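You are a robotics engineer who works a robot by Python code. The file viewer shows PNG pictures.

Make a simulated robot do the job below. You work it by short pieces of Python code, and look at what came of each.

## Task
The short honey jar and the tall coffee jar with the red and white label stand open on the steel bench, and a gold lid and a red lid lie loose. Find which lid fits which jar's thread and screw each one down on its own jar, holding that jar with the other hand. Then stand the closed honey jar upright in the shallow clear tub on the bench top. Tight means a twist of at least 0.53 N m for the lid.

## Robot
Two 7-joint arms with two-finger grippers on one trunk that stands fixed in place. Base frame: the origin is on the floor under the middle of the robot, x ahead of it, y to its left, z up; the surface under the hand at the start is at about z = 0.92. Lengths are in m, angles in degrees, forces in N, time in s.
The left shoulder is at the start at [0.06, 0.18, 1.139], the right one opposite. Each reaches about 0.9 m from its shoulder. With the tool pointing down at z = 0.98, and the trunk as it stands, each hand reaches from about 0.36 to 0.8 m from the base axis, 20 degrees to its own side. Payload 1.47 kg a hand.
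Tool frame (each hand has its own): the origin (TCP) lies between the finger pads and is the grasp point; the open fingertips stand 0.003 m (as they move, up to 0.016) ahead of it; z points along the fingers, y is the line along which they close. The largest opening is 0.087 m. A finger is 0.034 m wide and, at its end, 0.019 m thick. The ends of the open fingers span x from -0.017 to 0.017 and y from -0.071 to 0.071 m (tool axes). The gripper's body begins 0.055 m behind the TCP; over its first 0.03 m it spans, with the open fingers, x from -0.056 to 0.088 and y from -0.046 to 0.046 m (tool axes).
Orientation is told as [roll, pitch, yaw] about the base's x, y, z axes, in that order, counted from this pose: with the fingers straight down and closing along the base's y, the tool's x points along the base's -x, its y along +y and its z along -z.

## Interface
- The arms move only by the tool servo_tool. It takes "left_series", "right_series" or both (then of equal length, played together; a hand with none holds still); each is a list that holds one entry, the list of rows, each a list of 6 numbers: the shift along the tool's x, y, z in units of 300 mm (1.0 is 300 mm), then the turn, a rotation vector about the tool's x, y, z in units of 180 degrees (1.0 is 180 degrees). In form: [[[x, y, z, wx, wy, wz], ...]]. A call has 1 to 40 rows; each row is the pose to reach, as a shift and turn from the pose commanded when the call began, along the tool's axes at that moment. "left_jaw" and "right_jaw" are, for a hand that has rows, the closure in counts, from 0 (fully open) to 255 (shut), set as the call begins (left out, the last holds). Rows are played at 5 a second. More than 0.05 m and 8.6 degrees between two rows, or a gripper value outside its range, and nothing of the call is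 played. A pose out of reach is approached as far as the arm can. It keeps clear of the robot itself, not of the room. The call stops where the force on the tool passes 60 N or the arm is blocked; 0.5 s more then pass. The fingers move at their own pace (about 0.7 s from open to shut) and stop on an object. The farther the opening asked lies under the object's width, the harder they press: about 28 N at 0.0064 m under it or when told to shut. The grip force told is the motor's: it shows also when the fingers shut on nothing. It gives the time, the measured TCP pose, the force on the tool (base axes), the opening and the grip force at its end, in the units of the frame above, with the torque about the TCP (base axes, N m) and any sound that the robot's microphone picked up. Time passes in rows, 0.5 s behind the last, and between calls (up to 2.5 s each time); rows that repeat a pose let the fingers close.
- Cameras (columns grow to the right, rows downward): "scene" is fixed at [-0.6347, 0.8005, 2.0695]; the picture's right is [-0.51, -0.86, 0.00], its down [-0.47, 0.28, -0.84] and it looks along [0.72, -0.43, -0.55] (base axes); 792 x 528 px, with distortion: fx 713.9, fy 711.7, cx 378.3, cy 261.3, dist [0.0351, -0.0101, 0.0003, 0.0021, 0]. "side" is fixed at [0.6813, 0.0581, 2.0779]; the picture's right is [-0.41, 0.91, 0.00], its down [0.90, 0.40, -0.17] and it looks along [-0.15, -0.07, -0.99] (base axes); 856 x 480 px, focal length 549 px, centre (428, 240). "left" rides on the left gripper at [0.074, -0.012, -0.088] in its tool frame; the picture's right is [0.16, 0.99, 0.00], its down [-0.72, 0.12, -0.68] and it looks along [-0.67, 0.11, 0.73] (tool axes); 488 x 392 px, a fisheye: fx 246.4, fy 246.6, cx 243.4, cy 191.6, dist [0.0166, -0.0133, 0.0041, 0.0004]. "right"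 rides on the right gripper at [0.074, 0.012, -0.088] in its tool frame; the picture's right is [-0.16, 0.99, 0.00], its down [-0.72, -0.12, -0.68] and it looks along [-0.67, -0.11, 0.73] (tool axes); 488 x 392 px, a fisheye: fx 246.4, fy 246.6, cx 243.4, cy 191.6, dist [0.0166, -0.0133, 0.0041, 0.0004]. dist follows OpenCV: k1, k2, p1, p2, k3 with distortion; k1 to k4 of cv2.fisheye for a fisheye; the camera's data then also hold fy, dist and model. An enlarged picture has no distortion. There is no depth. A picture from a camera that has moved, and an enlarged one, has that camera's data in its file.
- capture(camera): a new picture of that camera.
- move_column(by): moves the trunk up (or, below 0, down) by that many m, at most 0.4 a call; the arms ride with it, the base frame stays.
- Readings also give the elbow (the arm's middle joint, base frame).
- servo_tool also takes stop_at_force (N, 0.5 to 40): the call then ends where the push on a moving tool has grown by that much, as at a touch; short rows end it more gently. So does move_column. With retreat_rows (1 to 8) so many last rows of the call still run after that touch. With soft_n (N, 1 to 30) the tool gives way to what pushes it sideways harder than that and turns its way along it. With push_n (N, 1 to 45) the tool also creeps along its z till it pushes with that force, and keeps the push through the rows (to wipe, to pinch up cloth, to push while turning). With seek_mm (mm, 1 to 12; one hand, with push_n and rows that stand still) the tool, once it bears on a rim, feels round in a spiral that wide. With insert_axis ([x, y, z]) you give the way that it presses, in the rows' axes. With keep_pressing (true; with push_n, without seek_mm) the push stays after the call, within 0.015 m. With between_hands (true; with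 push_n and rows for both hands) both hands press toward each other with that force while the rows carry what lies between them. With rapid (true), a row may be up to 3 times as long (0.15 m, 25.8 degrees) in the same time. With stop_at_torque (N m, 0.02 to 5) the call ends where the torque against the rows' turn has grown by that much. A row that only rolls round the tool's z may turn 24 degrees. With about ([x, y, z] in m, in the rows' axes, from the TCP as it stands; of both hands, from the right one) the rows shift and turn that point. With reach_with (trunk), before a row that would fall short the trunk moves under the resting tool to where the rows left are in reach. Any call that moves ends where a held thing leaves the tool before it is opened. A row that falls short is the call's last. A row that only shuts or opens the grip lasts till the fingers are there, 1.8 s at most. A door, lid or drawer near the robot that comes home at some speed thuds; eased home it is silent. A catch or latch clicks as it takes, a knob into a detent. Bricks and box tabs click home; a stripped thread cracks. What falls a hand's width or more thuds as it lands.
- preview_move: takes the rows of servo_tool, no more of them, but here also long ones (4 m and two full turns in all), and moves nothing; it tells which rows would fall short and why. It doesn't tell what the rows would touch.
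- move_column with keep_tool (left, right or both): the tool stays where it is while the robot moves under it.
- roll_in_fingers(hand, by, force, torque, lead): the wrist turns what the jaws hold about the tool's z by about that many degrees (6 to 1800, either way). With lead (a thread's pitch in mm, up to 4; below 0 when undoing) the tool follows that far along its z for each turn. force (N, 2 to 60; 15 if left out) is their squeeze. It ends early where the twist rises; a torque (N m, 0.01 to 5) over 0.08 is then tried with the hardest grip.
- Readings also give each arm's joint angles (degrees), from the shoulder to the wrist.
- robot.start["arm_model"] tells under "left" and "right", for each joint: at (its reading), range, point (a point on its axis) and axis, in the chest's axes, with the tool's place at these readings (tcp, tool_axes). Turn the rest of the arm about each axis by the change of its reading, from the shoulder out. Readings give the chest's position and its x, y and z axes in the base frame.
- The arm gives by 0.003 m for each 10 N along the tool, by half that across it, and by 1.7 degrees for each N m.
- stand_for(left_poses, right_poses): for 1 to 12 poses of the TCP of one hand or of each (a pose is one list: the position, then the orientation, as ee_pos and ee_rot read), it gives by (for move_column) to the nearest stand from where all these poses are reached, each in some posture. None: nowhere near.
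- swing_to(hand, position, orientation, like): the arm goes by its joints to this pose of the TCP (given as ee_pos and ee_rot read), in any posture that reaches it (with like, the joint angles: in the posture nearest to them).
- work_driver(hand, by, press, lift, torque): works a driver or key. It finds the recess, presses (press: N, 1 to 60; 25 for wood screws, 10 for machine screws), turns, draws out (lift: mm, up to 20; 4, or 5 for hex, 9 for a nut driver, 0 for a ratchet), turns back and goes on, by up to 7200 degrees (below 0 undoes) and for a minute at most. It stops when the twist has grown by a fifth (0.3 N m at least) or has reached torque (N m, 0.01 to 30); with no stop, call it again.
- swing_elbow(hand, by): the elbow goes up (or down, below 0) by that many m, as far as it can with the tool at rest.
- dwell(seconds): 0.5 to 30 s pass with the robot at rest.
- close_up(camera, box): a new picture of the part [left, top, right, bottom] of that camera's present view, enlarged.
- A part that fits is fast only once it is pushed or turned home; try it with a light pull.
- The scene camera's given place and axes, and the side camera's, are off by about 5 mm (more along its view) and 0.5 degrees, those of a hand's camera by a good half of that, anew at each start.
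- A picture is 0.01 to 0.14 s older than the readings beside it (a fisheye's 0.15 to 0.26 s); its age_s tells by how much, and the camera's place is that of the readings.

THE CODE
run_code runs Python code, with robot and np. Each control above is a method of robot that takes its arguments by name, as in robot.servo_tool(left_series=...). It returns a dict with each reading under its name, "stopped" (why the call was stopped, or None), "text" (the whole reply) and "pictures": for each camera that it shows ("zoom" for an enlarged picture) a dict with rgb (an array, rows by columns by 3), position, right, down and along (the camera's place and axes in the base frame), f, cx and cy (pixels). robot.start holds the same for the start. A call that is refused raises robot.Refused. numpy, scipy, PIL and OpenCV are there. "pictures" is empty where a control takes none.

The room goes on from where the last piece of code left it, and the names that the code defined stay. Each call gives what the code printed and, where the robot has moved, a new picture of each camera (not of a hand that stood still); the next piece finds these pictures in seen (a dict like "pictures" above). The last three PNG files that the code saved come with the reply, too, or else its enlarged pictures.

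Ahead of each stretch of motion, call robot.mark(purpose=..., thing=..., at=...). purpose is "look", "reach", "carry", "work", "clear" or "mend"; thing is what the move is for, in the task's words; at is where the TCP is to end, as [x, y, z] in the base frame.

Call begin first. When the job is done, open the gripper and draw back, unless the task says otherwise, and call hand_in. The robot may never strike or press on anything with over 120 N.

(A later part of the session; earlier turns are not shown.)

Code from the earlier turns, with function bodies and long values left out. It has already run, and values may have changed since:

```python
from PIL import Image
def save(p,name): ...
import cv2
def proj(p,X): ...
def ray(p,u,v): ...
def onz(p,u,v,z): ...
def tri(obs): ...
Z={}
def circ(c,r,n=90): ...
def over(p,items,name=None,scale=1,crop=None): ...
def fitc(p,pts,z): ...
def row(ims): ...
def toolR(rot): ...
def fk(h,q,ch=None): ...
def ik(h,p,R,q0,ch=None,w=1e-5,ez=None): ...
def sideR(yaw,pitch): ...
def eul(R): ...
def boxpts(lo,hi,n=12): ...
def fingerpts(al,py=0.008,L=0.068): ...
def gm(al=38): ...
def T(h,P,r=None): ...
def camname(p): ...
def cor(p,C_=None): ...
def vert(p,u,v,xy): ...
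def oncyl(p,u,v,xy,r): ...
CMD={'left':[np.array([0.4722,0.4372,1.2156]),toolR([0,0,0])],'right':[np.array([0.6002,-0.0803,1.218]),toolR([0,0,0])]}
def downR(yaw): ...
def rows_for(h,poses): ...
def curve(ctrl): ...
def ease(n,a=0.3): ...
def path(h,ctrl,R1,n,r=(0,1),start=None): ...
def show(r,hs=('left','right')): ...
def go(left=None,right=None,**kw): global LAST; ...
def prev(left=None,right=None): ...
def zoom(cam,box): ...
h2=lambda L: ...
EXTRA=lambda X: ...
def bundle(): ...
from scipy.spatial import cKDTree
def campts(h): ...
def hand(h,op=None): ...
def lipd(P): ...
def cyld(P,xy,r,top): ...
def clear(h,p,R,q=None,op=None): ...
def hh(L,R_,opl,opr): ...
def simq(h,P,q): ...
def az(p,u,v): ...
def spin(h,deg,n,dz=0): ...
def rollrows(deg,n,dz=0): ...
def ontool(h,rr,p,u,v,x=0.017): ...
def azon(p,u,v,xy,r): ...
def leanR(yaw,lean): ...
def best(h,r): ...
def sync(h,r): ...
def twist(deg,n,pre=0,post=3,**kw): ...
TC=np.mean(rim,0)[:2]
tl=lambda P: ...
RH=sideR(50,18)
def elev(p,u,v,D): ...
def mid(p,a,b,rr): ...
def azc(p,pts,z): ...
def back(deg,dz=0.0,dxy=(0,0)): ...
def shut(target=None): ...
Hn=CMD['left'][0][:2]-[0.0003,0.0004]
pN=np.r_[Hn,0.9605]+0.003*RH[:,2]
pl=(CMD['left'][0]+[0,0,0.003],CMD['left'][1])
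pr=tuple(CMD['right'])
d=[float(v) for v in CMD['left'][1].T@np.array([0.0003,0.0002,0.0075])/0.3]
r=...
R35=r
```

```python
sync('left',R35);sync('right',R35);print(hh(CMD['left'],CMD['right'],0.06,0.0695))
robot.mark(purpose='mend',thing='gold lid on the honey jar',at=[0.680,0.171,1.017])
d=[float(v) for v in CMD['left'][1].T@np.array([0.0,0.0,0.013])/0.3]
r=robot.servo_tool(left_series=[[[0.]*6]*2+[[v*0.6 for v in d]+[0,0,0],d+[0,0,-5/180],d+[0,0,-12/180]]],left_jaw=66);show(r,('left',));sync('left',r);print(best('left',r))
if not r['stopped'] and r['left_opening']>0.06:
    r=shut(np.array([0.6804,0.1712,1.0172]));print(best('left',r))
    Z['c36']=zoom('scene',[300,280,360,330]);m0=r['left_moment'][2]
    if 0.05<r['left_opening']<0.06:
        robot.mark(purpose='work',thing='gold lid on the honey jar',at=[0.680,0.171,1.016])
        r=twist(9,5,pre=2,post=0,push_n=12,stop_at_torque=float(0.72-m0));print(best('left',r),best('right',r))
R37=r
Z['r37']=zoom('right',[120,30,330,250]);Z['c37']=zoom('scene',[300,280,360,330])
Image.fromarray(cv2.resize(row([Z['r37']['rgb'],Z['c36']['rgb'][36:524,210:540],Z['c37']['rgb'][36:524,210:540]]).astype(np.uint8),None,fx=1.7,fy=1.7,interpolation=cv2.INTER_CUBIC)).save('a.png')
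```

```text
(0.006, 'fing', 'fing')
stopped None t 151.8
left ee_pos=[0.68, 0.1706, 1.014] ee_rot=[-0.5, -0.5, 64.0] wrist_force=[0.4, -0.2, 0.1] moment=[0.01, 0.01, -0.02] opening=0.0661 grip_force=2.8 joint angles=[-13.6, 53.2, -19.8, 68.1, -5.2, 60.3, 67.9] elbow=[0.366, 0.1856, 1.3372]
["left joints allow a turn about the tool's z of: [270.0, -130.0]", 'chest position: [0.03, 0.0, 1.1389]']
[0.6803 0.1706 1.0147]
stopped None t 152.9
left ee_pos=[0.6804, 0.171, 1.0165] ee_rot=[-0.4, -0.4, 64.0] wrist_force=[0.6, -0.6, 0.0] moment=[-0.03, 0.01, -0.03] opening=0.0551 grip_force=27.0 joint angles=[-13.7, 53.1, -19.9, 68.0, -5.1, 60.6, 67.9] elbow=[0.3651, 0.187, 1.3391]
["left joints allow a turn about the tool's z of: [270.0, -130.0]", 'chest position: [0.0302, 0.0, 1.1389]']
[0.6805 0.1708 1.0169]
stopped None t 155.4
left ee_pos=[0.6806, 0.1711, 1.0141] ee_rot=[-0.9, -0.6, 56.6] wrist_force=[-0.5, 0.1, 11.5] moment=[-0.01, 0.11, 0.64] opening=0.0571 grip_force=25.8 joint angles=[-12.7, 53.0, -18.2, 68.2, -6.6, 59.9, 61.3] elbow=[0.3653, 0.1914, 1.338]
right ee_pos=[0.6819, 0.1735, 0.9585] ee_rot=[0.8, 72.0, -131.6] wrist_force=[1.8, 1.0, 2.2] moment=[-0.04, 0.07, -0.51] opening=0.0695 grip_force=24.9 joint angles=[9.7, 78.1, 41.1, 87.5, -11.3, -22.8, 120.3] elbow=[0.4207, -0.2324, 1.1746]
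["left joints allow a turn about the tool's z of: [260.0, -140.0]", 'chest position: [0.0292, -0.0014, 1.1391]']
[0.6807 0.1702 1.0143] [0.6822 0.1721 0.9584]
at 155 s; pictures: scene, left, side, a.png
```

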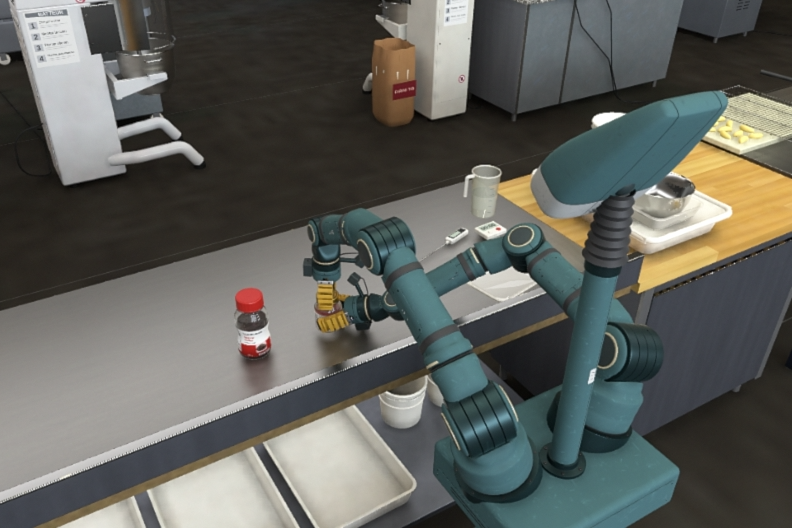

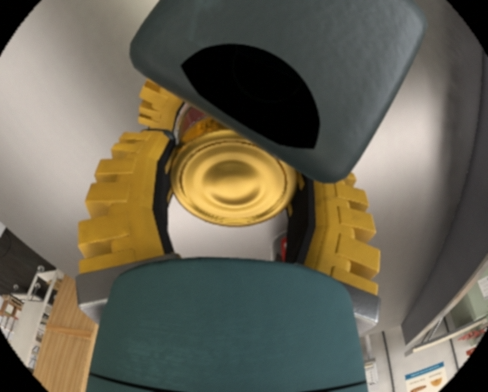

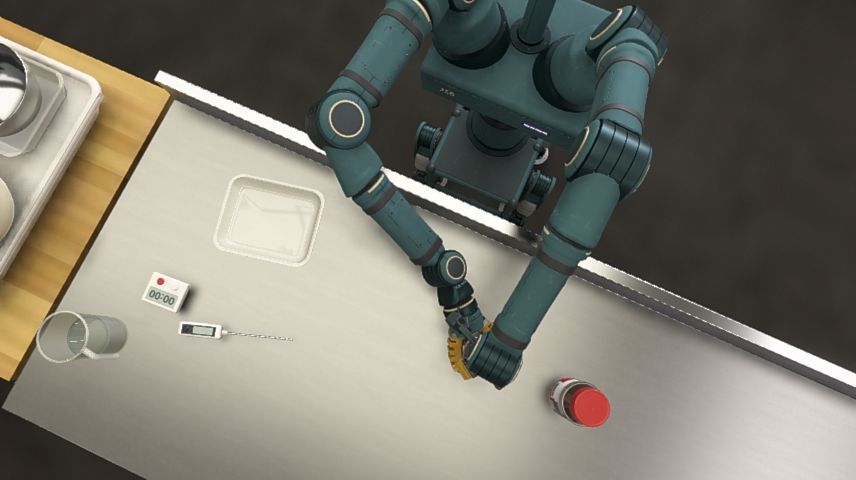

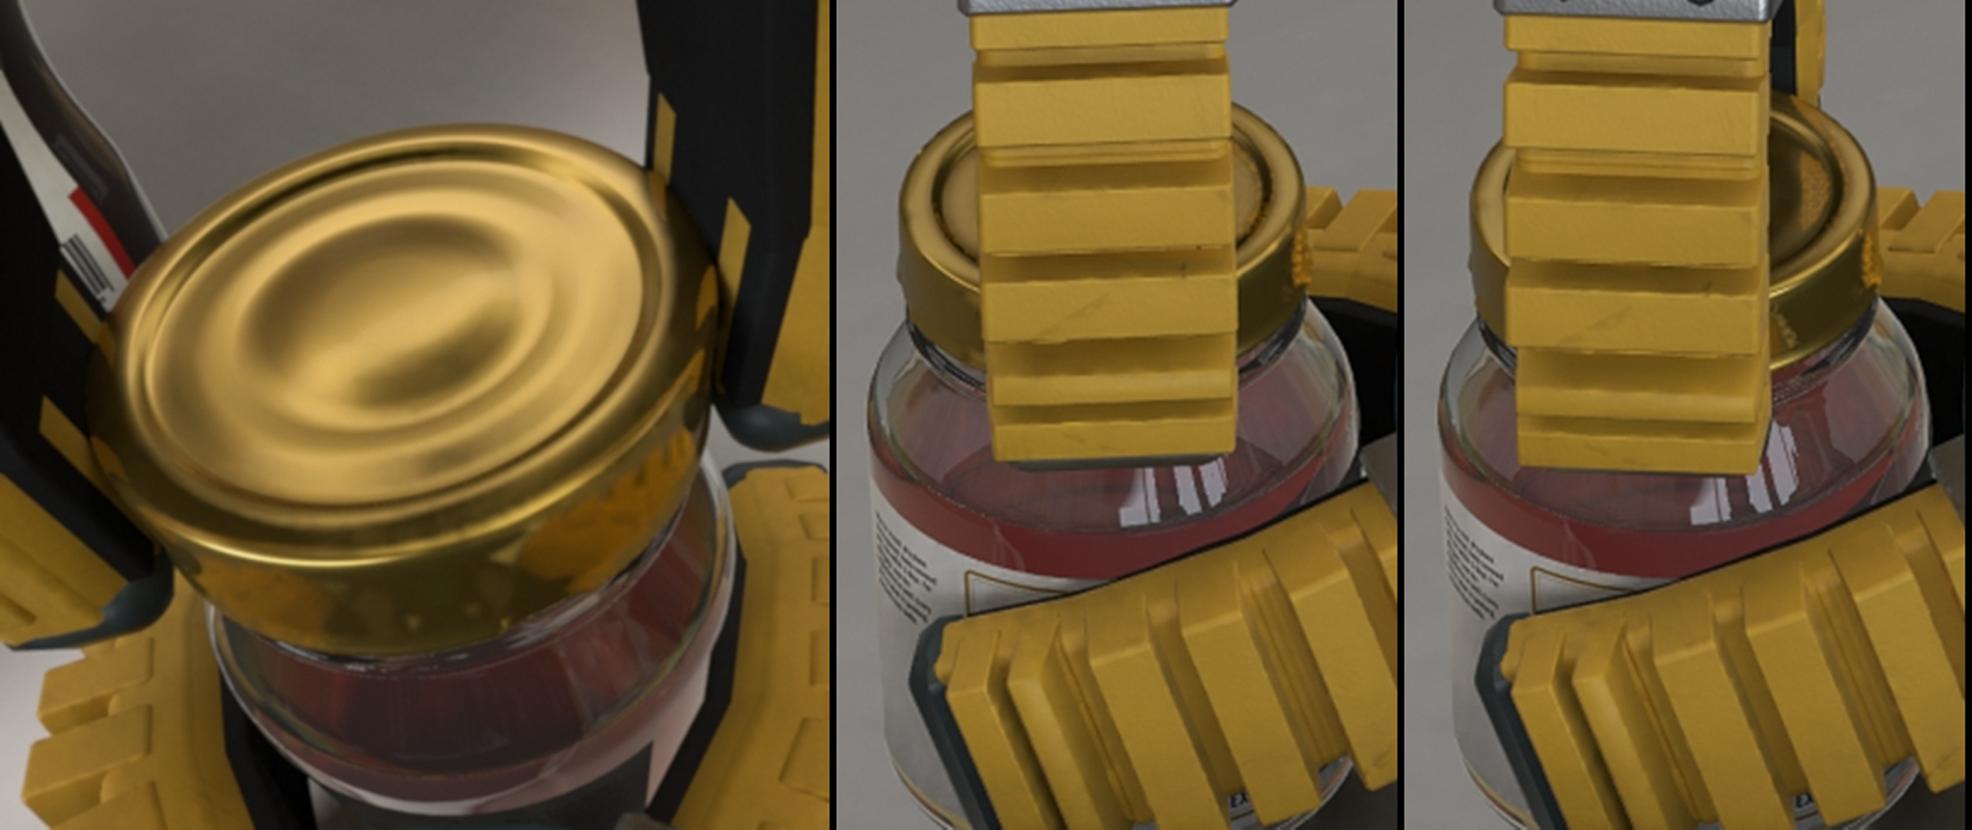

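```python
r=robot.dwell(seconds=0.5);show(r);R38=r
def tubd(P):
    # distance of points from the tub's wall and rim, and height over its floor
    W=[]
    for s in np.linspace(0,1,8):
        a=0.080+0.018*s;b=0.060+0.018*s;z=0.922+0.028*s
        W+=[[x,sg*b,z] for x in np.linspace(-a,a,50) for sg in(1,-1)]+[[sg*a,y,z] for y in np.linspace(-b,b,40) for sg in(1,-1)]
    for a,b in ((0.102,0.082),(0.106,0.086)):
        W+=[[x,sg*b,0.95] for x in np.linspace(-a,a,50) for sg in(1,-1)]+[[sg*a,y,0.95] for y in np.linspace(-b,b,40) for sg in(1,-1)]
    return cKDTree(np.array(W)).query(np.c_[tl(P),P[:,2]])[0].min()
qN=np.array(r['right_joint angles'])
for pit,z0 in ((18,0.96),(30,0.968),(35,0.968),(40,0.968),(45,0.968)):
    for yaw in (20,35,50):
        R=sideR(yaw,pit);p=np.r_[TC,z0+0.002]+0.002*R[:,2]
        q,e=ik('right',p,R,np.array([45,55,30,95,20,30,90.]))
        print(pit,yaw,[round(tubd(np.concatenate(list(hand('right',o).values()))@R.T+p),3) for o in (0.07,None)],np.round(q),round(e,4),{k:v for k,v in clear('right',p,R,q).items() if 'lip' in k})
```

```text
stopped None t 155.9
left ee_pos=[0.6807, 0.1711, 1.0141] ee_rot=[-0.8, -0.6, 56.5] wrist_force=[-1.1, 0.1, 11.1] moment=[0.01, 0.1, 0.59] opening=0.0571 grip_force=25.7 joint angles=[-12.7, 53.0, -18.2, 68.2, -6.6, 59.9, 61.2] elbow=[0.3653, 0.1914, 1.338]
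right ee_pos=[0.6813, 0.1726, 0.9585] ee_rot=[0.8, 71.9, -131.6] wrist_force=[0.4, 0.1, 2.3] moment=[-0.02, 0.02, -0.54] opening=0.0695 grip_force=25.4 joint angles=[9.7, 78.1, 41.1, 87.5, -11.3, -22.8, 120.3] elbow=[0.4207, -0.2324, 1.1746]
['chest position: [0.0292, -0.0015, 1.1391]']
18 20 [np.float64(0.001), np.float64(0.001)] [ 42.  42.  11. 112. 119.  45.   0.] 0.0 {'lip': 0.01, 'arm-lip': -0.041}
18 35 [np.float64(0.001), np.float64(0.001)] [ 79.  67.  65. 103.  14.  12.  70.] 0.0 {'lip': 0.021, 'arm-lip': -0.037}
18 50 [np.float64(0.002), np.float64(0.002)] [71. 61. 53. 93. 22. 35. 63.] 0.0 {'lip': 0.04, 'arm-lip': -0.022}
30 20 [np.float64(0.006), np.float64(0.006)] [ 73.  54.  58. 112.  11.  -9.  91.] 0.0 {'lip': 0.018, 'arm-lip': 0.003}
30 35 [np.float64(0.006), np.float64(0.006)] [ 71.  53.  54. 104.  19.  12.  77.] 0.0 {'lip': 0.03, 'arm-lip': 0.008}
30 50 [np.float64(0.006), np.float64(0.006)] [64. 51. 45. 94. 20. 32. 71.] 0.0 {'lip': 0.049, 'arm-lip': 0.023}
35 20 [np.float64(0.013), np.float64(0.013)] [ 68.  48.  52. 111.  16.  -7.  93.] 0.0 {'lip': 0.027, 'arm-lip': 0.018}
35 35 [np.float64(0.013), np.float64(0.013)] [ 65.  48.  47. 104.  20.  13.  80.] 0.0 {'lip': 0.038, 'arm-lip': 0.024}
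35 50 [np.float64(0.013), np.float64(0.013)] [60. 48. 40. 94. 19. 32. 75.] 0.0 {'lip': 0.056, 'arm-lip': 0.038}
40 20 [np.float64(0.021), np.float64(0.021)] [ 61.  43.  43. 110.  21.  -4.  94.] 0.0 {'lip': 0.038, 'arm-lip': 0.033}
40 35 [np.float64(0.021), np.float64(0.021)] [ 59.  43.  39. 103.  21.  14.  84.] 0.0 {'lip': 0.049, 'arm-lip': 0.039}
40 50 [np.float64(0.021), np.float64(0.021)] [55. 45. 35. 94. 17. 32. 79.] 0.0 {'lip': 0.065, 'arm-lip': 0.053}
45 20 [np.float64(0.028), np.float64(0.026)] [ 51.  38.  32. 109.  26.   0.  96.] 0.0 {'lip': 0.045, 'arm-lip': 0.048}
45 35 [np.float64(0.028), np.float64(0.026)] [ 51.  40.  31. 102.  21.  16.  89.] 0.0 {'lip': 0.055, 'arm-lip': 0.054}
45 50 [np.float64(0.028), np.float64(0.022)] [50. 42. 30. 94. 15. 32. 83.] 0.0 {'lip': 0.073, 'arm-lip': 0.067}
at 156 s; pictures: scene, side
```

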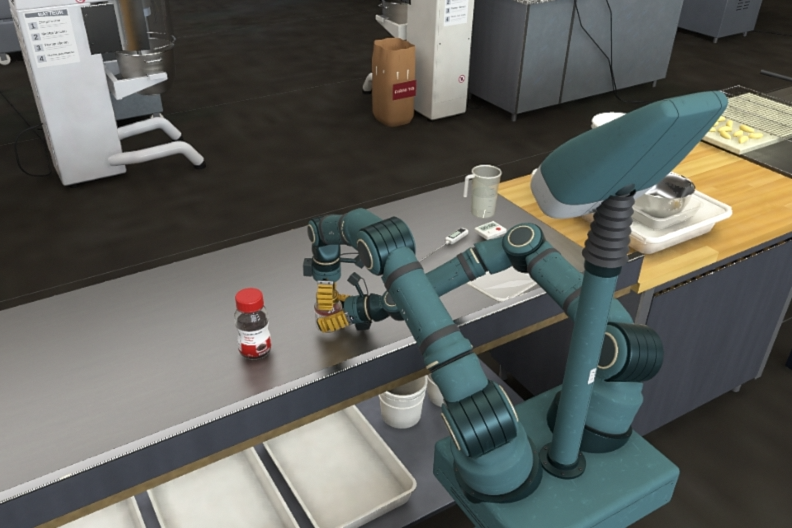

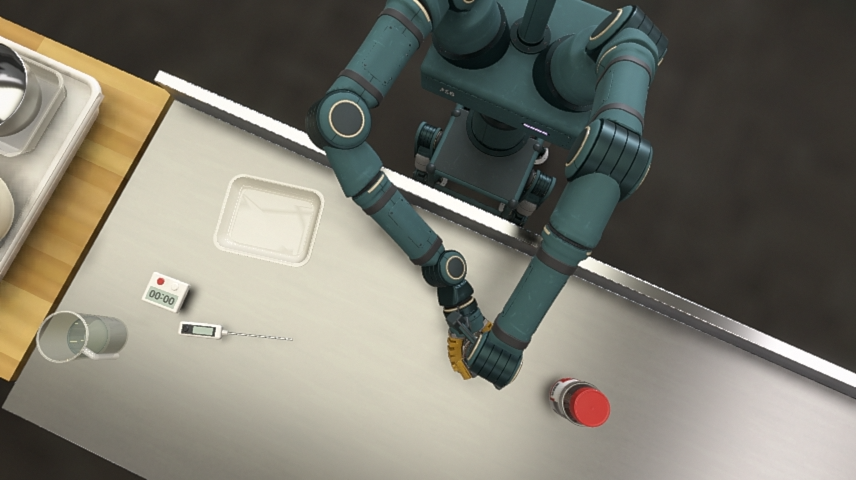

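```python
sync('left',R38);sync('right',R38)
Hn=CMD['left'][0][:2].copy();print(Hn)
pl0=CMD['left'][0].copy();CMD['left']=[pl0-[0,0,0.004],downR(55)]
pl1=pl0+[0,0,0.001]
PL=[(pl1,downR(56.5))]*3+path('left',[pl1+[0,0,0.13],[0.62,0.27,1.20],[0.53,0.40,1.21]],downR(20),15,r=(0.4,1),start=(pl1,downR(56.5)))
RT=sideR(49,35);pT=np.r_[Hn,0.9735]
PR=[tuple(CMD['right'])]*2+path('right',[pT+[-0.003,-0.003,-0.004],pT],RT,5)
print([hh(a,CMD['right'],None,0.0695)[0] for a in PL[:11]],[hh(a,b,None,None)[0] for a,b in zip(PL[11:],PR)],min(clear('left',*a)['coffee'] for a in PL))
lidP=np.concatenate([circ(list(Hn)+[z],0.0292) for z in (1.006,1.012,1.019)])
print([round(float(((lidP-p)@R)[np.hypot(*((lidP-p)@R)[:,:2].T)<0.036][:,2].min(initial=0)),4) for p,R in PR])
robot.mark(purpose='clear',thing='gold lid',at=[0.53,0.40,1.21])
r=go(left=PL[:11],left_jaw=0)
if not r['stopped']:
    sync('right',r)
    robot.mark(purpose='reach',thing='honey jar',at=[float(v) for v in pT])
    r=go(left=PL[11:],right=PR,right_jaw=10);print(best('right',r),pT)
R39=r
Z['s39']=zoom('side',[420,300,562,395]);Z['c39']=zoom('scene',[285,255,395,345])
```

```text
[0.6807 0.1702]
[0.017, 0.017, 0.017, 0.02, 0.027, 0.039, 0.053, 0.068, 0.089, 0.107, 0.123] [0.145, 0.172, 0.198, 0.216, 0.227, 0.231, 0.234] 0.114
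[-0.0443, -0.0443, -0.0441, -0.0458, -0.0487, -0.0492, -0.05]
stopped None t 159.2
left ee_pos=[0.6255, 0.2523, 1.1826] ee_rot=[-0.2, -0.3, 47.8] wrist_force=[0.0, -1.1, -0.3] moment=[0.01, 0.02, -0.01] opening=0.0873 grip_force=0.0 joint angles=[-12.4, 33.8, -18.6, 70.2, -10.1, 76.1, 47.0] elbow=[0.2901, 0.2408, 1.4167]
right ee_pos=[0.6812, 0.173, 0.9585] ee_rot=[1.1, 72.0, -130.4] wrist_force=[0.4, 0.6, 3.3] moment=[-0.01, 0.03, 0.03] opening=0.0695 grip_force=25.3 joint angles=[10.1, 78.2, 41.6, 87.4, -12.3, -21.6, 120.3] elbow=[0.4225, -0.2325, 1.1669]
["left joints allow a turn about the tool's z of: [240.0, -160.0]", 'chest position: [0.0293, -0.0004, 1.1371]']
stopped None t 161.1
left ee_pos=[0.5272, 0.398, 1.2075] ee_rot=[-0.2, -0.9, 20.3] wrist_force=[-0.3, -1.0, 0.2] moment=[0.01, 0.0, 0.03] opening=0.0873 grip_force=0.1 joint angles=[0.6, 17.4, -17.6, 82.5, -14.3, 74.3, 6.1] elbow=[0.2003, 0.3067, 1.4515]
right ee_pos=[0.6806, 0.1691, 0.972] ee_rot=[-0.1, 55.0, -130.9] wrist_force=[-0.3, -0.3, -0.8] moment=[-0.02, -0.01, -0.02] opening=0.0845 grip_force=0.1 joint angles=[-7.9, 65.0, 19.7, 84.3, 12.6, -6.6, 121.7] elbow=[0.4002, -0.1654, 1.274]
["left joints allow a turn about the tool's z of: [180.0, -220.0]", "right joints allow a turn about the tool's z of: [160.0, -360.0]", 'chest position: [0.0295, -0.0004, 1.1371]']
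[0.6807 0.1689 0.9717] [0.6807 0.1702 0.9735]
at 161 s; pictures: scene, right, left, side, 211_zoom.png, 212_zoom.png
```

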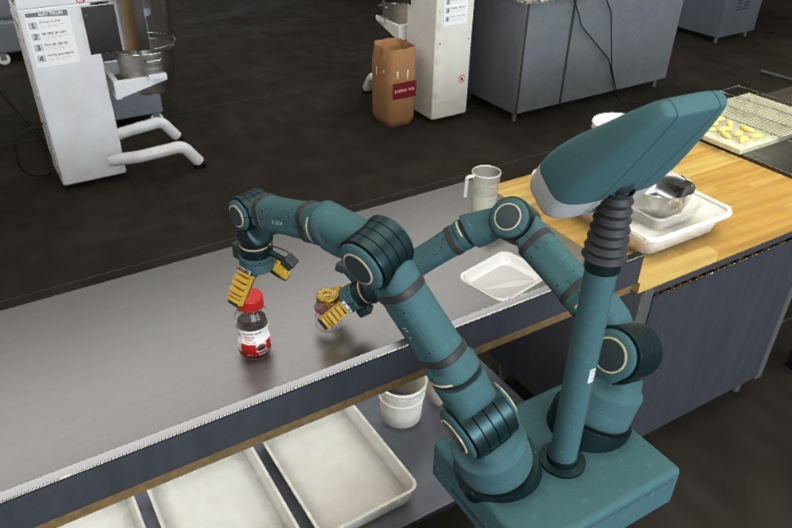

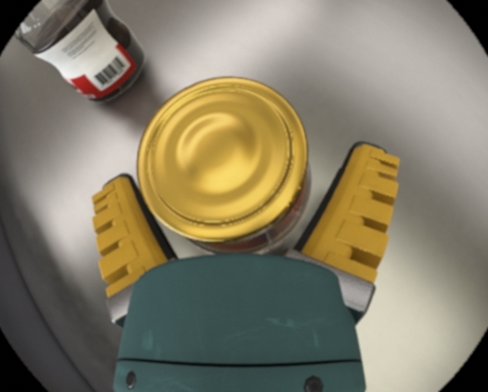

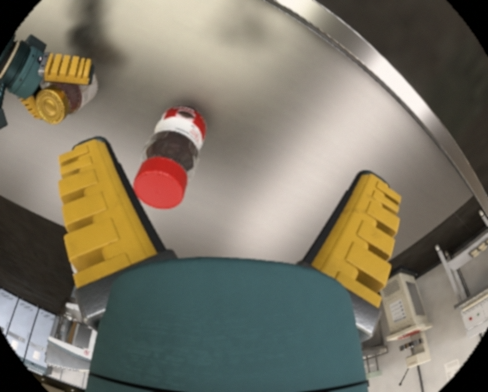

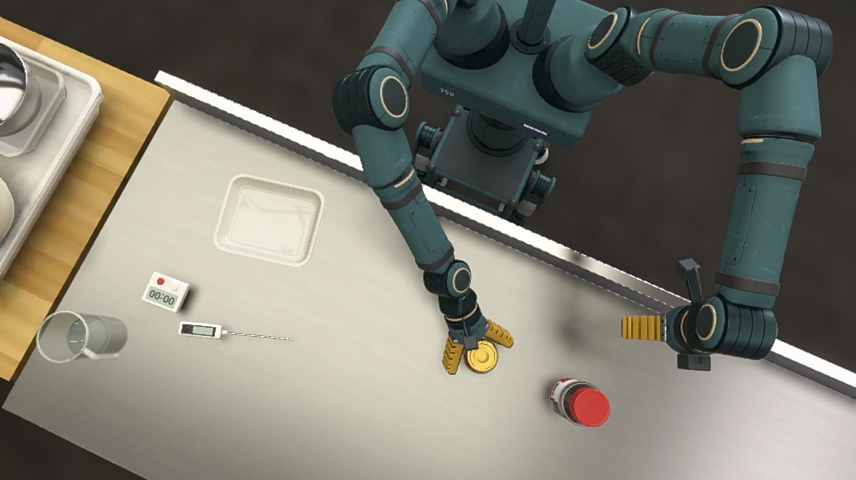

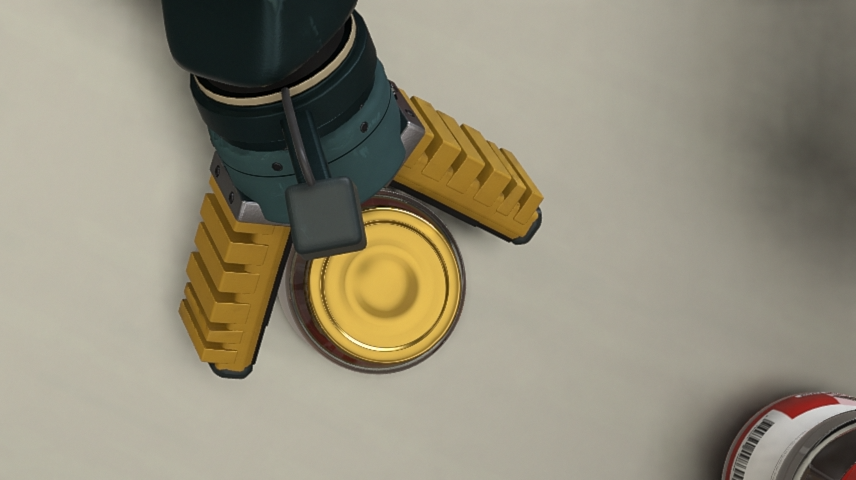

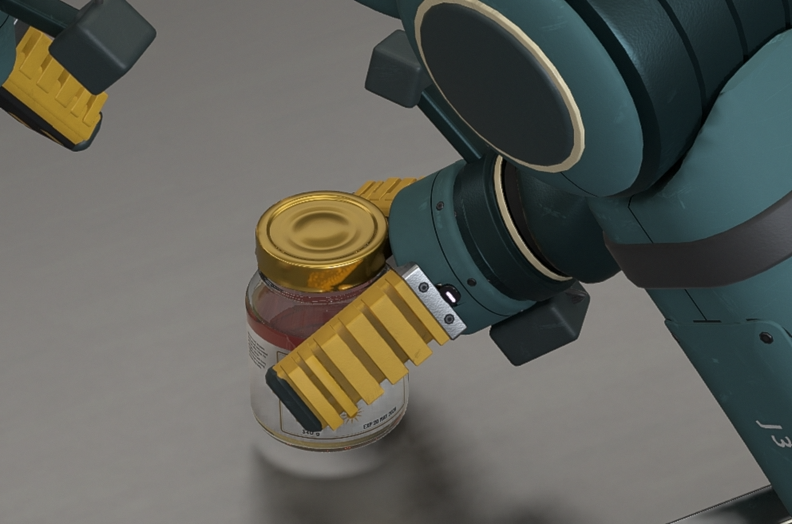

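```python
c,e=fitc(cor(Z['s39']),[(307,286),(460,286),(384,208),(384,363)],1.0185);print(c,e)
sync('right',R39);pT=np.r_[c[:2],0.9725]
r=go(right=[(pT,RT)]*3,right_jaw=255);print(best('right',r));zgrip=best('right',r)[2]
Z['r40']=zoom('right',[80,40,400,300])
if 0.06<r['right_opening']<0.078 and r['right_grip_force']>15:
    robot.mark(purpose='carry',thing='honey jar',at=[float(TC[0]),float(TC[1]),0.974])
    r=go(right=path('right',[pT+[0,0,0.015],pT+[0,-0.005,0.024]],RT,4));print(best('right',r))
R41=r
Z['r41']=zoom('right',[80,40,400,300]);Z['c41']=zoom('scene',[285,255,395,345])
```

```text
[0.6812 0.1711 0.0284] [ 0.1  0.1 -0.1 -0.1]
stopped None t 163.0
left ee_pos=[0.5286, 0.3982, 1.2067] ee_rot=[-0.1, -0.9, 20.3] wrist_force=[1.2, -1.1, 0.1] moment=[-0.02, -0.03, -0.01] opening=0.0873 grip_force=0.0 joint angles=[0.6, 17.5, -17.6, 82.5, -14.4, 74.3, 6.1] elbow=[0.2003, 0.3067, 1.4515]
right ee_pos=[0.6829, 0.1716, 0.9736] ee_rot=[-0.1, 55.1, -130.9] wrist_force=[0.8, 0.1, 0.4] moment=[0.0, -0.01, 0.0] opening=0.0705 grip_force=24.1 joint angles=[-8.0, 65.3, 19.9, 84.0, 12.7, -6.7, 121.6] elbow=[0.3999, -0.1628, 1.2709]
["right joints allow a turn about the tool's z of: [160.0, -360.0]", 'chest position: [0.0298, -0.0002, 1.1371]']
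[0.6821 0.1717 0.9725]
stopped None t 164.4
left ee_pos=[0.5285, 0.3981, 1.2067] ee_rot=[-0.1, -0.9, 20.3] wrist_force=[0.1, 0.4, 0.7] moment=[0.02, 0.01, 0.01] opening=0.0873 grip_force=0.1 joint angles=[0.6, 17.5, -17.6, 82.5, -14.4, 74.3, 6.1] elbow=[0.2003, 0.3067, 1.4515]
right ee_pos=[0.6815, 0.1664, 0.9974] ee_rot=[-0.1, 55.1, -130.9] wrist_force=[-0.1, -0.4, -4.3] moment=[0.01, 0.04, 0.02] opening=0.0705 grip_force=23.8 joint angles=[-9.0, 61.9, 18.9, 85.3, 14.4, -5.1, 121.9] elbow=[0.3901, -0.1691, 1.2947]
["right joints allow a turn about the tool's z of: [160.0, -360.0]", 'chest position: [0.0297, -0.0002, 1.1371]']
[0.681  0.1665 0.9972]
at 164 s; pictures: scene, right, side, 215_zoom.png, 217_zoom.png, 218_zoom.png
```

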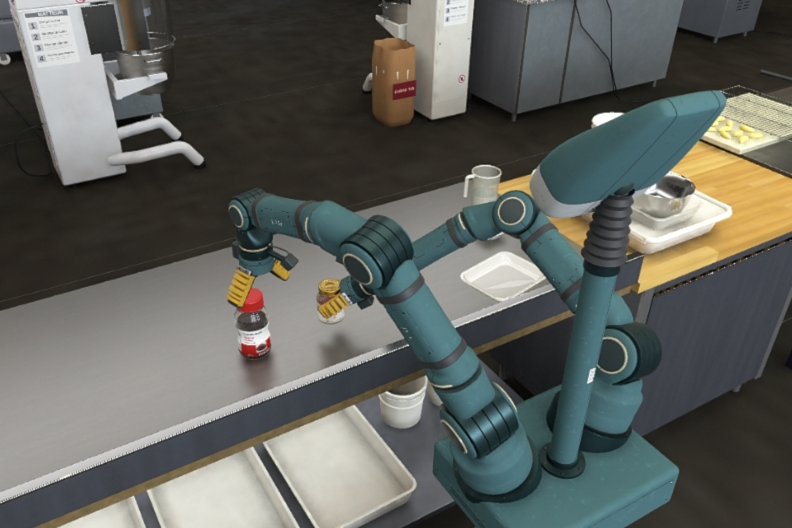

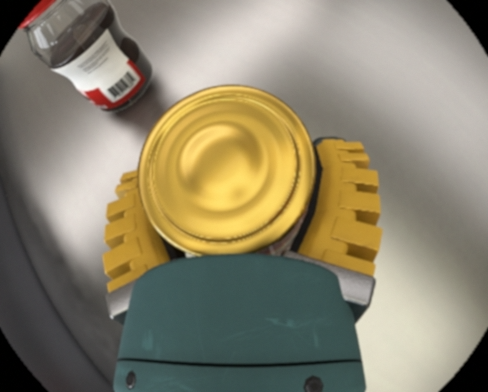

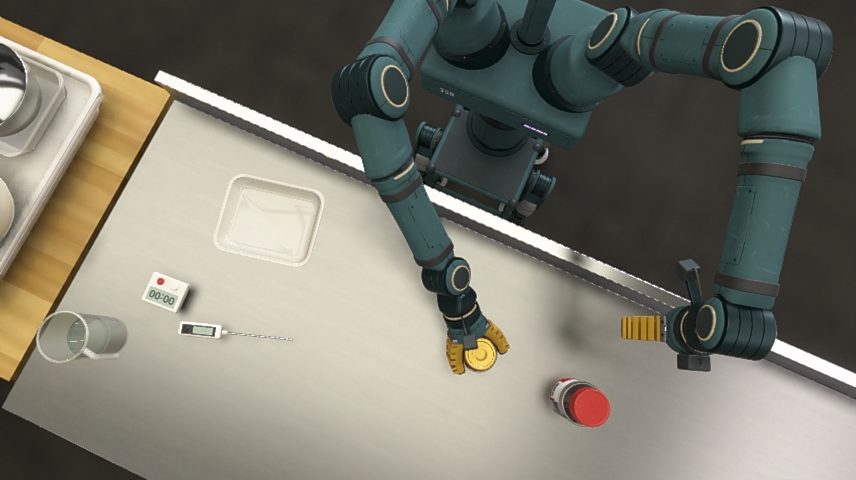

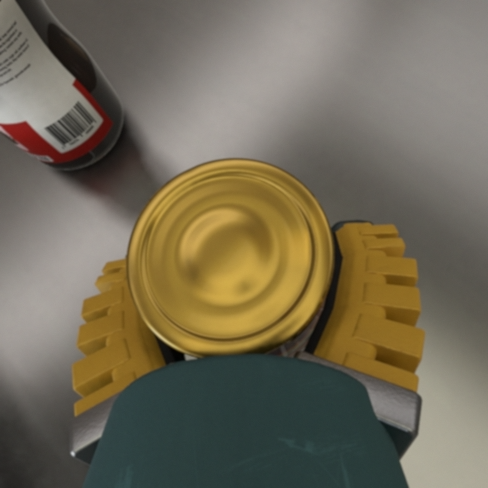

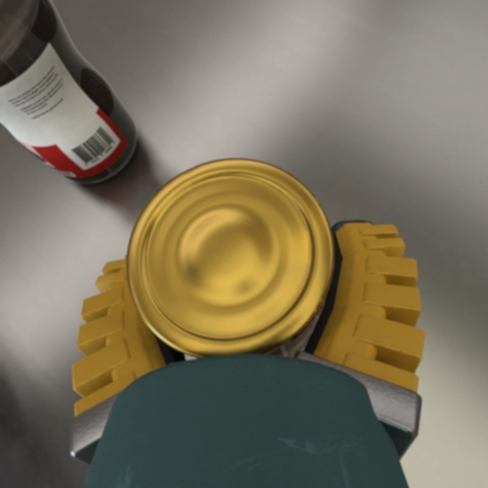

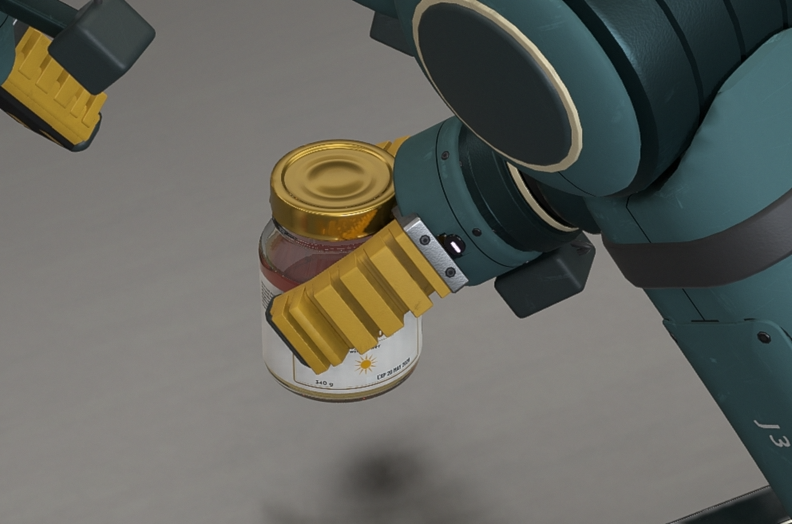

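```python
sync('right',R41);p0=CMD['right'][0]
dz=p0[2]-zgrip
over(cor(Z['c41']),[circ([p0[0]-0.0007,p0[1]-0.0007,1.0185+dz],0.0284),circ([p0[0]-0.0007,p0[1]-0.0007,0.9245+dz],0.0335)],'a.png',3,(230,110,480,430))
RT2=sideR(45,35);pU=np.r_[TC,0.995]
PC=path('right',[p0+[0,-0.03,0.04],[0.63,-0.18,1.045],np.r_[TC,1.045],pU],RT2,20)
qs=simq('right',PC,R41['right_joint angles'])
for (p,R),q in zip(PC,qs):
    c=clear('right',p,R,q)
    print(p,np.round(q),c['lip'],c['arm-lip'],round(tubd(circ(p-[0,0,0.052],0.035)),3),round(tubd(np.concatenate(list(hand('right',0.07).values()))@R.T+p),3))
prev(right=PC+[(np.r_[TC,0.972],RT2)])
```

```text
[0.6809 0.1633 1.001 ] [ -9.  61.  19.  86.  14.  -5. 122.] 0.135 0.112 0.349 0.294
[0.6805 0.155  1.0081] [ -8.  60.  19.  87.  14.  -5. 122.] 0.137 0.116 0.341 0.289
[0.6791 0.1401 1.0166] [ -6.  58.  20.  89.  14.  -4. 122.] 0.14 0.121 0.326 0.278
[0.6765 0.1184 1.0245] [ -3.  56.  21.  91.  13.  -4. 121.] 0.14 0.125 0.305 0.261
[0.6726 0.0901 1.0312] [  1.  53.  24.  95.  12.  -3. 120.] 0.137 0.127 0.277 0.239
[0.6676 0.0553 1.0363] [  6.  50.  27.  98.  10.  -3. 119.] 0.134 0.127 0.243 0.212
[0.6617 0.0174 1.0395] [ 13.  48.  30. 101.   8.  -2. 118.] 0.129 0.125 0.207 0.184
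[ 0.6557 -0.0206  1.0411] [ 20.  46.  34. 104.   7.  -0. 116.] 0.123 0.122 0.17 0.157
[ 0.6496 -0.0586  1.042 ] [ 27.  45.  37. 106.   5.   1. 115.] 0.118 0.119 0.134 0.13
[ 0.6435 -0.0966  1.0428] [ 34.  44.  41. 107.   4.   4. 113.] 0.112 0.116 0.1 0.107
[ 0.6375 -0.1346  1.0436] [ 40.  43.  44. 108.   3.   7. 110.] 0.107 0.114 0.069 0.088
[ 0.6316 -0.1726  1.0442] [ 47.  43.  48. 107.   3.  10. 108.] 0.101 0.111 0.047 0.073
[ 0.6257 -0.2106  1.0447] [ 53.  42.  50. 107.   2.  14. 105.] 0.096 0.109 0.043 0.073
[ 0.62   -0.2487  1.045 ] [ 58.  43.  53. 105.   2.  18. 103.] 0.091 0.106 0.043 0.074
[ 0.6149 -0.2836  1.0438] [ 62.  43.  54. 103.   2.  22. 101.] 0.086 0.103 0.043 0.072
[ 0.6109 -0.3118  1.0374] [ 65.  44.  55. 101.   2.  25.  98.] 0.079 0.095 0.048 0.07
[ 0.6081 -0.3309  1.025 ] [67. 46. 55. 99.  1. 26. 97.] 0.07 0.083 0.045 0.067
[ 0.6068 -0.3396  1.0105] [68. 47. 54. 99.  1. 27. 95.] 0.064 0.069 0.04 0.055
[ 0.6065 -0.3417  0.9998] [68. 49. 54. 98.  0. 26. 95.] 0.062 0.059 0.035 0.044
[ 0.6065 -0.3419  0.995 ] [68. 49. 54. 98. -0. 26. 94.] 0.062 0.055 0.032 0.039
every row is in reach
at 164 s; pictures: scene, side, a.png
```

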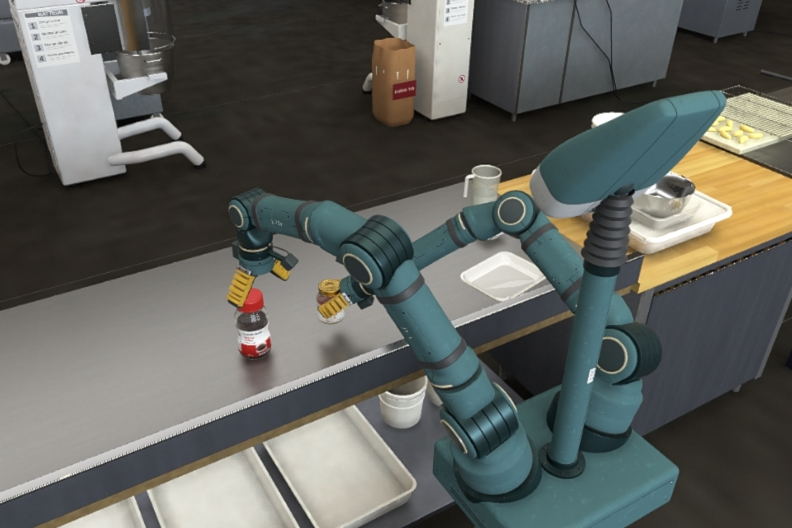

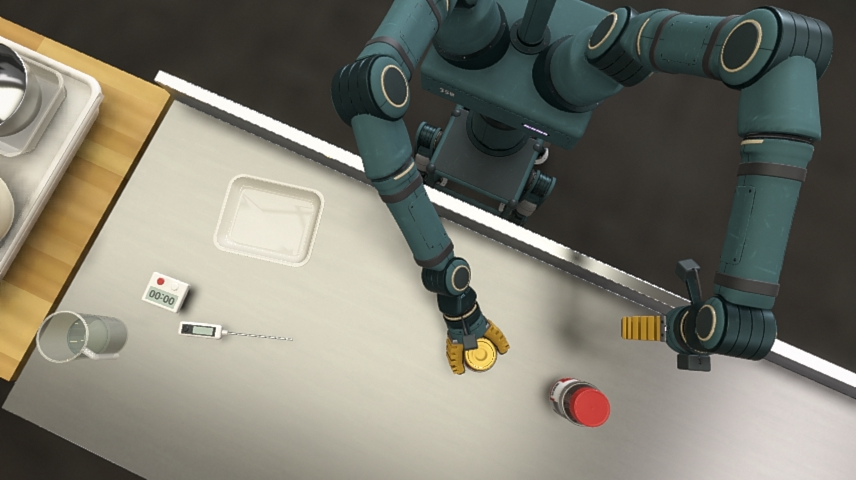

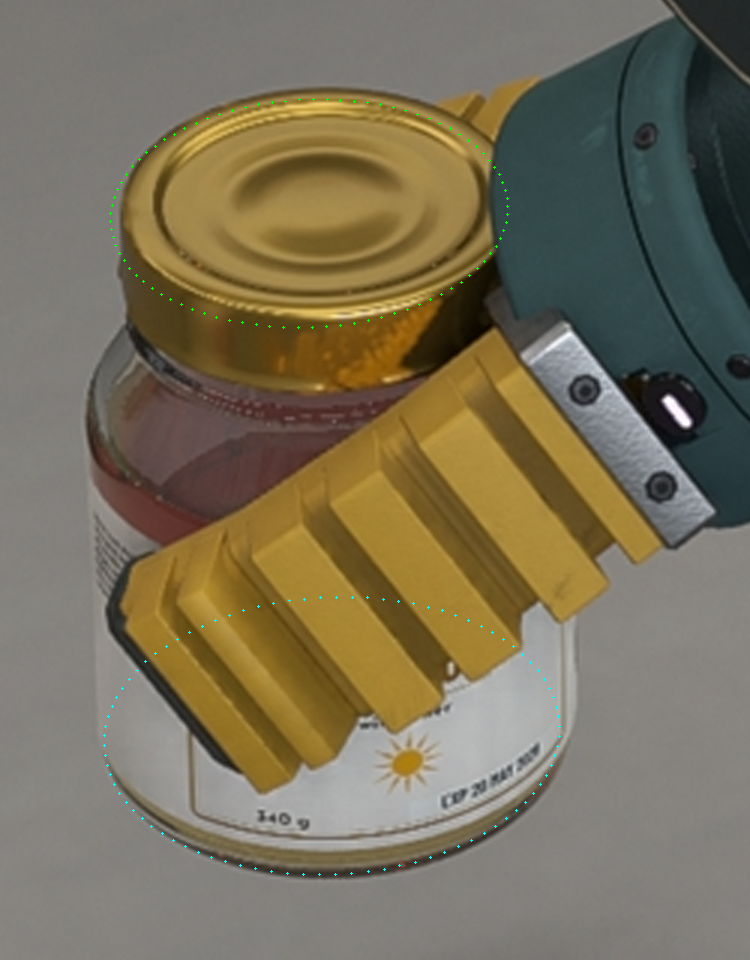

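```python
robot.mark(purpose='carry',thing='honey jar',at=[float(TC[0]),float(TC[1]),0.974])
r=go(right=PC);print(best('right',r))
q=simq('right',[(np.r_[TC,0.972],RT2)],r['right_joint angles'])[0];c=clear('right',np.r_[TC,0.972],RT2,q);print(c)
if not r['stopped'] and np.linalg.norm(best('right',r)-pU)<0.006 and c['arm-lip']>0.015 and r['right_opening']>0.065:
    sync('right',r);p0=CMD['right'][0]
    r=go(right=[(p0-[0,0,d],RT2) for d in (0.005,0.010,0.014,0.017,0.019,0.021,0.023,0.025,0.027)],stop_at_force=4);print(best('right',r))
R42=r
Z['r42']=zoom('right',[80,40,400,300]);Z['c42']=zoom('scene',[440,205,572,318]);Z['s42']=zoom('side',[190,155,350,275])
```

```text
stopped None t 169.3
left ee_pos=[0.5285, 0.3978, 1.2067] ee_rot=[-0.1, -0.9, 20.3] wrist_force=[0.0, 0.3, -0.2] moment=[-0.02, -0.03, 0.02] opening=0.0873 grip_force=0.1 joint angles=[0.6, 17.5, -17.6, 82.5, -14.4, 74.3, 6.1] elbow=[0.2003, 0.3067, 1.4515]
right ee_pos=[0.6026, -0.3403, 0.9986] ee_rot=[0.1, 54.7, -135.3] wrist_force=[-0.6, -0.5, -4.1] moment=[0.01, -0.01, -0.02] opening=0.0705 grip_force=24.0 joint angles=[68.8, 48.7, 54.7, 99.5, -1.4, 25.0, 96.2] elbow=[0.1916, -0.4974, 1.2577]
["right joints allow a turn about the tool's z of: [120.0, -320.0]", 'chest position: [0.0298, -0.0005, 1.137]']
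[ 0.6029 -0.3408  0.9976]
{'bench': 0.036, 'lip': 0.05, 'honey': 0.438, 'coffee': 0.63, 'gold': 0.591, 'arm-lip': 0.034, 'arm-honey': 0.56}
stopped stopped in row 9 (right hand): the force on the tool changed by as much as was asked; the commanded pose now lies on the row's line, as far along as the tool got t 171.6
left ee_pos=[0.5284, 0.3979, 1.2067] ee_rot=[-0.1, -0.9, 20.3] wrist_force=[0.8, 0.3, 0.3] moment=[-0.05, -0.03, -0.01] opening=0.0873 grip_force=0.1 joint angles=[0.6, 17.5, -17.6, 82.5, -14.4, 74.3, 6.2] elbow=[0.2003, 0.3067, 1.4515]
right ee_pos=[0.6051, -0.3403, 0.9766] ee_rot=[-0.1, 55.2, -135.1] wrist_force=[0.2, 0.6, -2.9] moment=[-0.01, -0.02, -0.02] opening=0.0705 grip_force=23.8 joint angles=[68.7, 51.6, 53.8, 98.6, -1.8, 24.6, 93.9] elbow=[0.196, -0.5033, 1.243]
["right joints allow a turn about the tool's z of: [120.0, -310.0]", 'chest position: [0.0297, -0.0004, 1.137]', "stopped in row 9 (right hand): the force on the tool changed by as much as was asked; the commanded pose now lies on the row's line, as far along as the tool got"]
[ 0.6043 -0.3408  0.9756]
at 172 s; pictures: scene, right, side, 224_zoom.png, 225_zoom.png, 226_zoom.png
```

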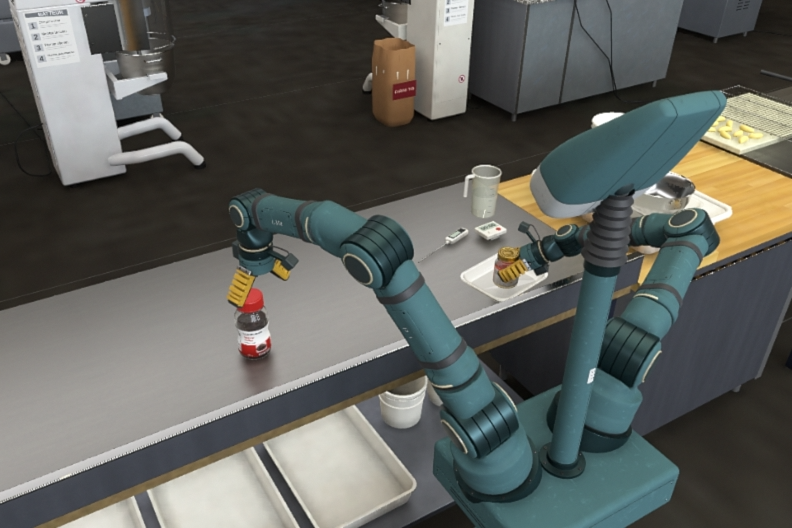

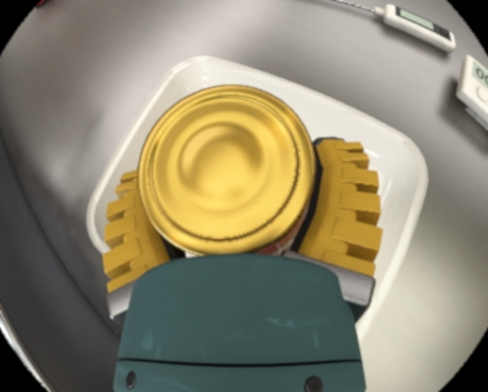

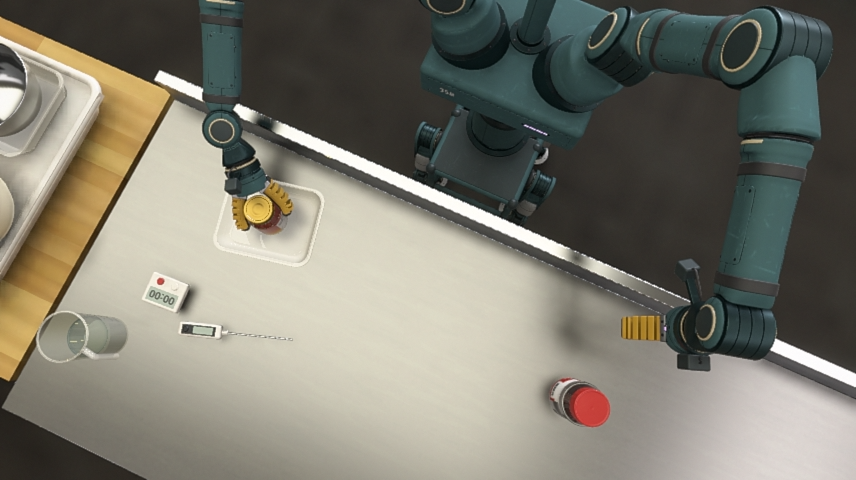

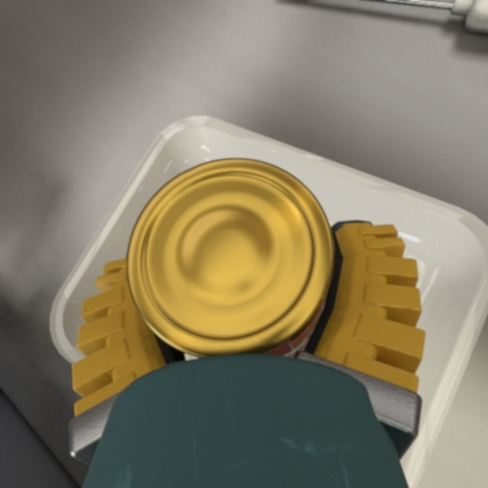

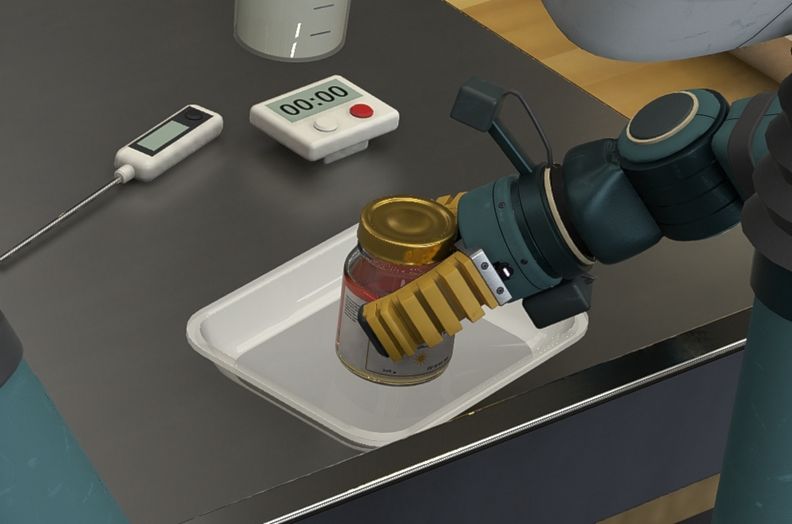

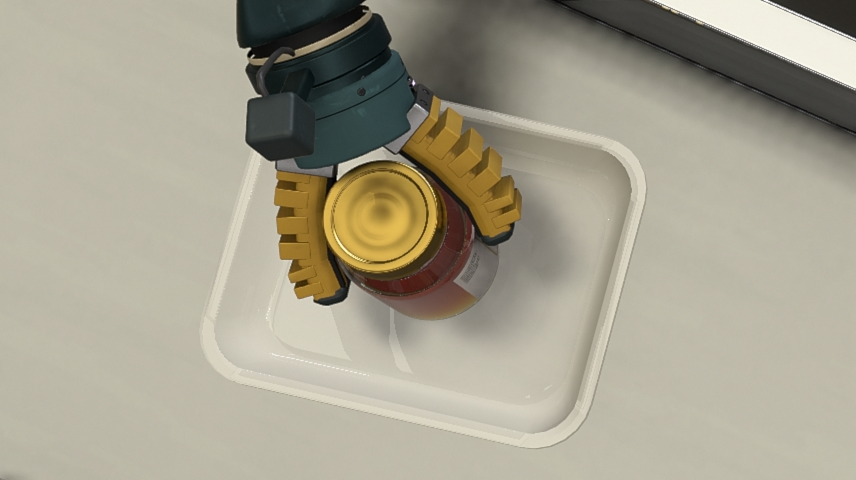

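```python
sync('right',R42);p0,R0=CMD['right'];Jt=p0[:2].copy()
p1=p0-[0,0,0.001];end=p0-0.05*R0[:,2]+[0,0,0.16]
P=[(p1,R0)]*3+path('right',[p0-0.04*R0[:,2]+[0,0,0.012],end],R0,10,start=(p1,R0))
ok=True
for (p,R),q in zip(P,simq('right',P,R42['right_joint angles'])):
    A=np.concatenate(list(hand('right').values()))@R.T+p;c=clear('right',p,R,q)
    print(p,c['arm-lip'],round(tubd(A),3),round(min(cyld(A,Jt,0.035,0.99).min(),cyld(A,Jt,0.0295,1.021).min()),3));ok&=c['arm-lip']>0.02 and tubd(A)>0.008
if ok:
    robot.mark(purpose='clear',thing='honey jar',at=[float(v) for v in end])
    r=go(right=P,right_jaw=0)
Z['c43']=zoom('scene',[440,205,572,318]);Z['s43']=zoom('side',[190,155,350,275]);Z['c44']=zoom('scene',[190,275,322,370])
```

```text
[ 0.6043 -0.3408  0.9746] 0.035 0.019 0.005
[ 0.6043 -0.3408  0.9746] 0.035 0.019 0.005
[ 0.6043 -0.3408  0.9746] 0.035 0.019 0.005
[ 0.6017 -0.3434  0.979 ] 0.038 0.023 0.008
[ 0.5965 -0.3487  0.9914] 0.046 0.035 0.013
[ 0.5904 -0.3547  1.0129] 0.065 0.051 0.025
[ 0.5855 -0.3597  1.0395] 0.09 0.075 0.034
[ 0.5819 -0.3632  1.0665] 0.116 0.101 0.048
[ 0.5793 -0.3658  1.0938] 0.143 0.128 0.07
[ 0.5774 -0.3678  1.1211] 0.17 0.156 0.094
[ 0.5761 -0.369   1.1442] 0.193 0.179 0.116
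[ 0.5755 -0.3697  1.1585] 0.207 0.193 0.129
[ 0.5753 -0.3699  1.1641] 0.212 0.199 0.135
stopped None t 175.1
left ee_pos=[0.5282, 0.3981, 1.2068] ee_rot=[-0.1, -0.9, 20.3] wrist_force=[-0.3, -0.2, -0.6] moment=[0.02, -0.03, 0.03] opening=0.0873 grip_force=0.0 joint angles=[0.6, 17.5, -17.6, 82.5, -14.4, 74.3, 6.1] elbow=[0.2003, 0.3067, 1.4515]
right ee_pos=[0.5779, -0.3703, 1.1612] ee_rot=[-0.1, 55.2, -135.1] wrist_force=[0.0, 0.1, 0.2] moment=[0.02, 0.02, 0.01] opening=0.0871 grip_force=0.1 joint angles=[77.2, 31.3, 65.4, 96.5, 7.3, 41.6, 101.2] elbow=[0.1379, -0.4625, 1.3559]
["right joints allow a turn about the tool's z of: [90.0, -330.0]", 'chest position: [0.0295, -0.0003, 1.137]']
at 175 s; pictures: scene, right, side, 229_zoom.png, 230_zoom.png, 231_zoom.png
```

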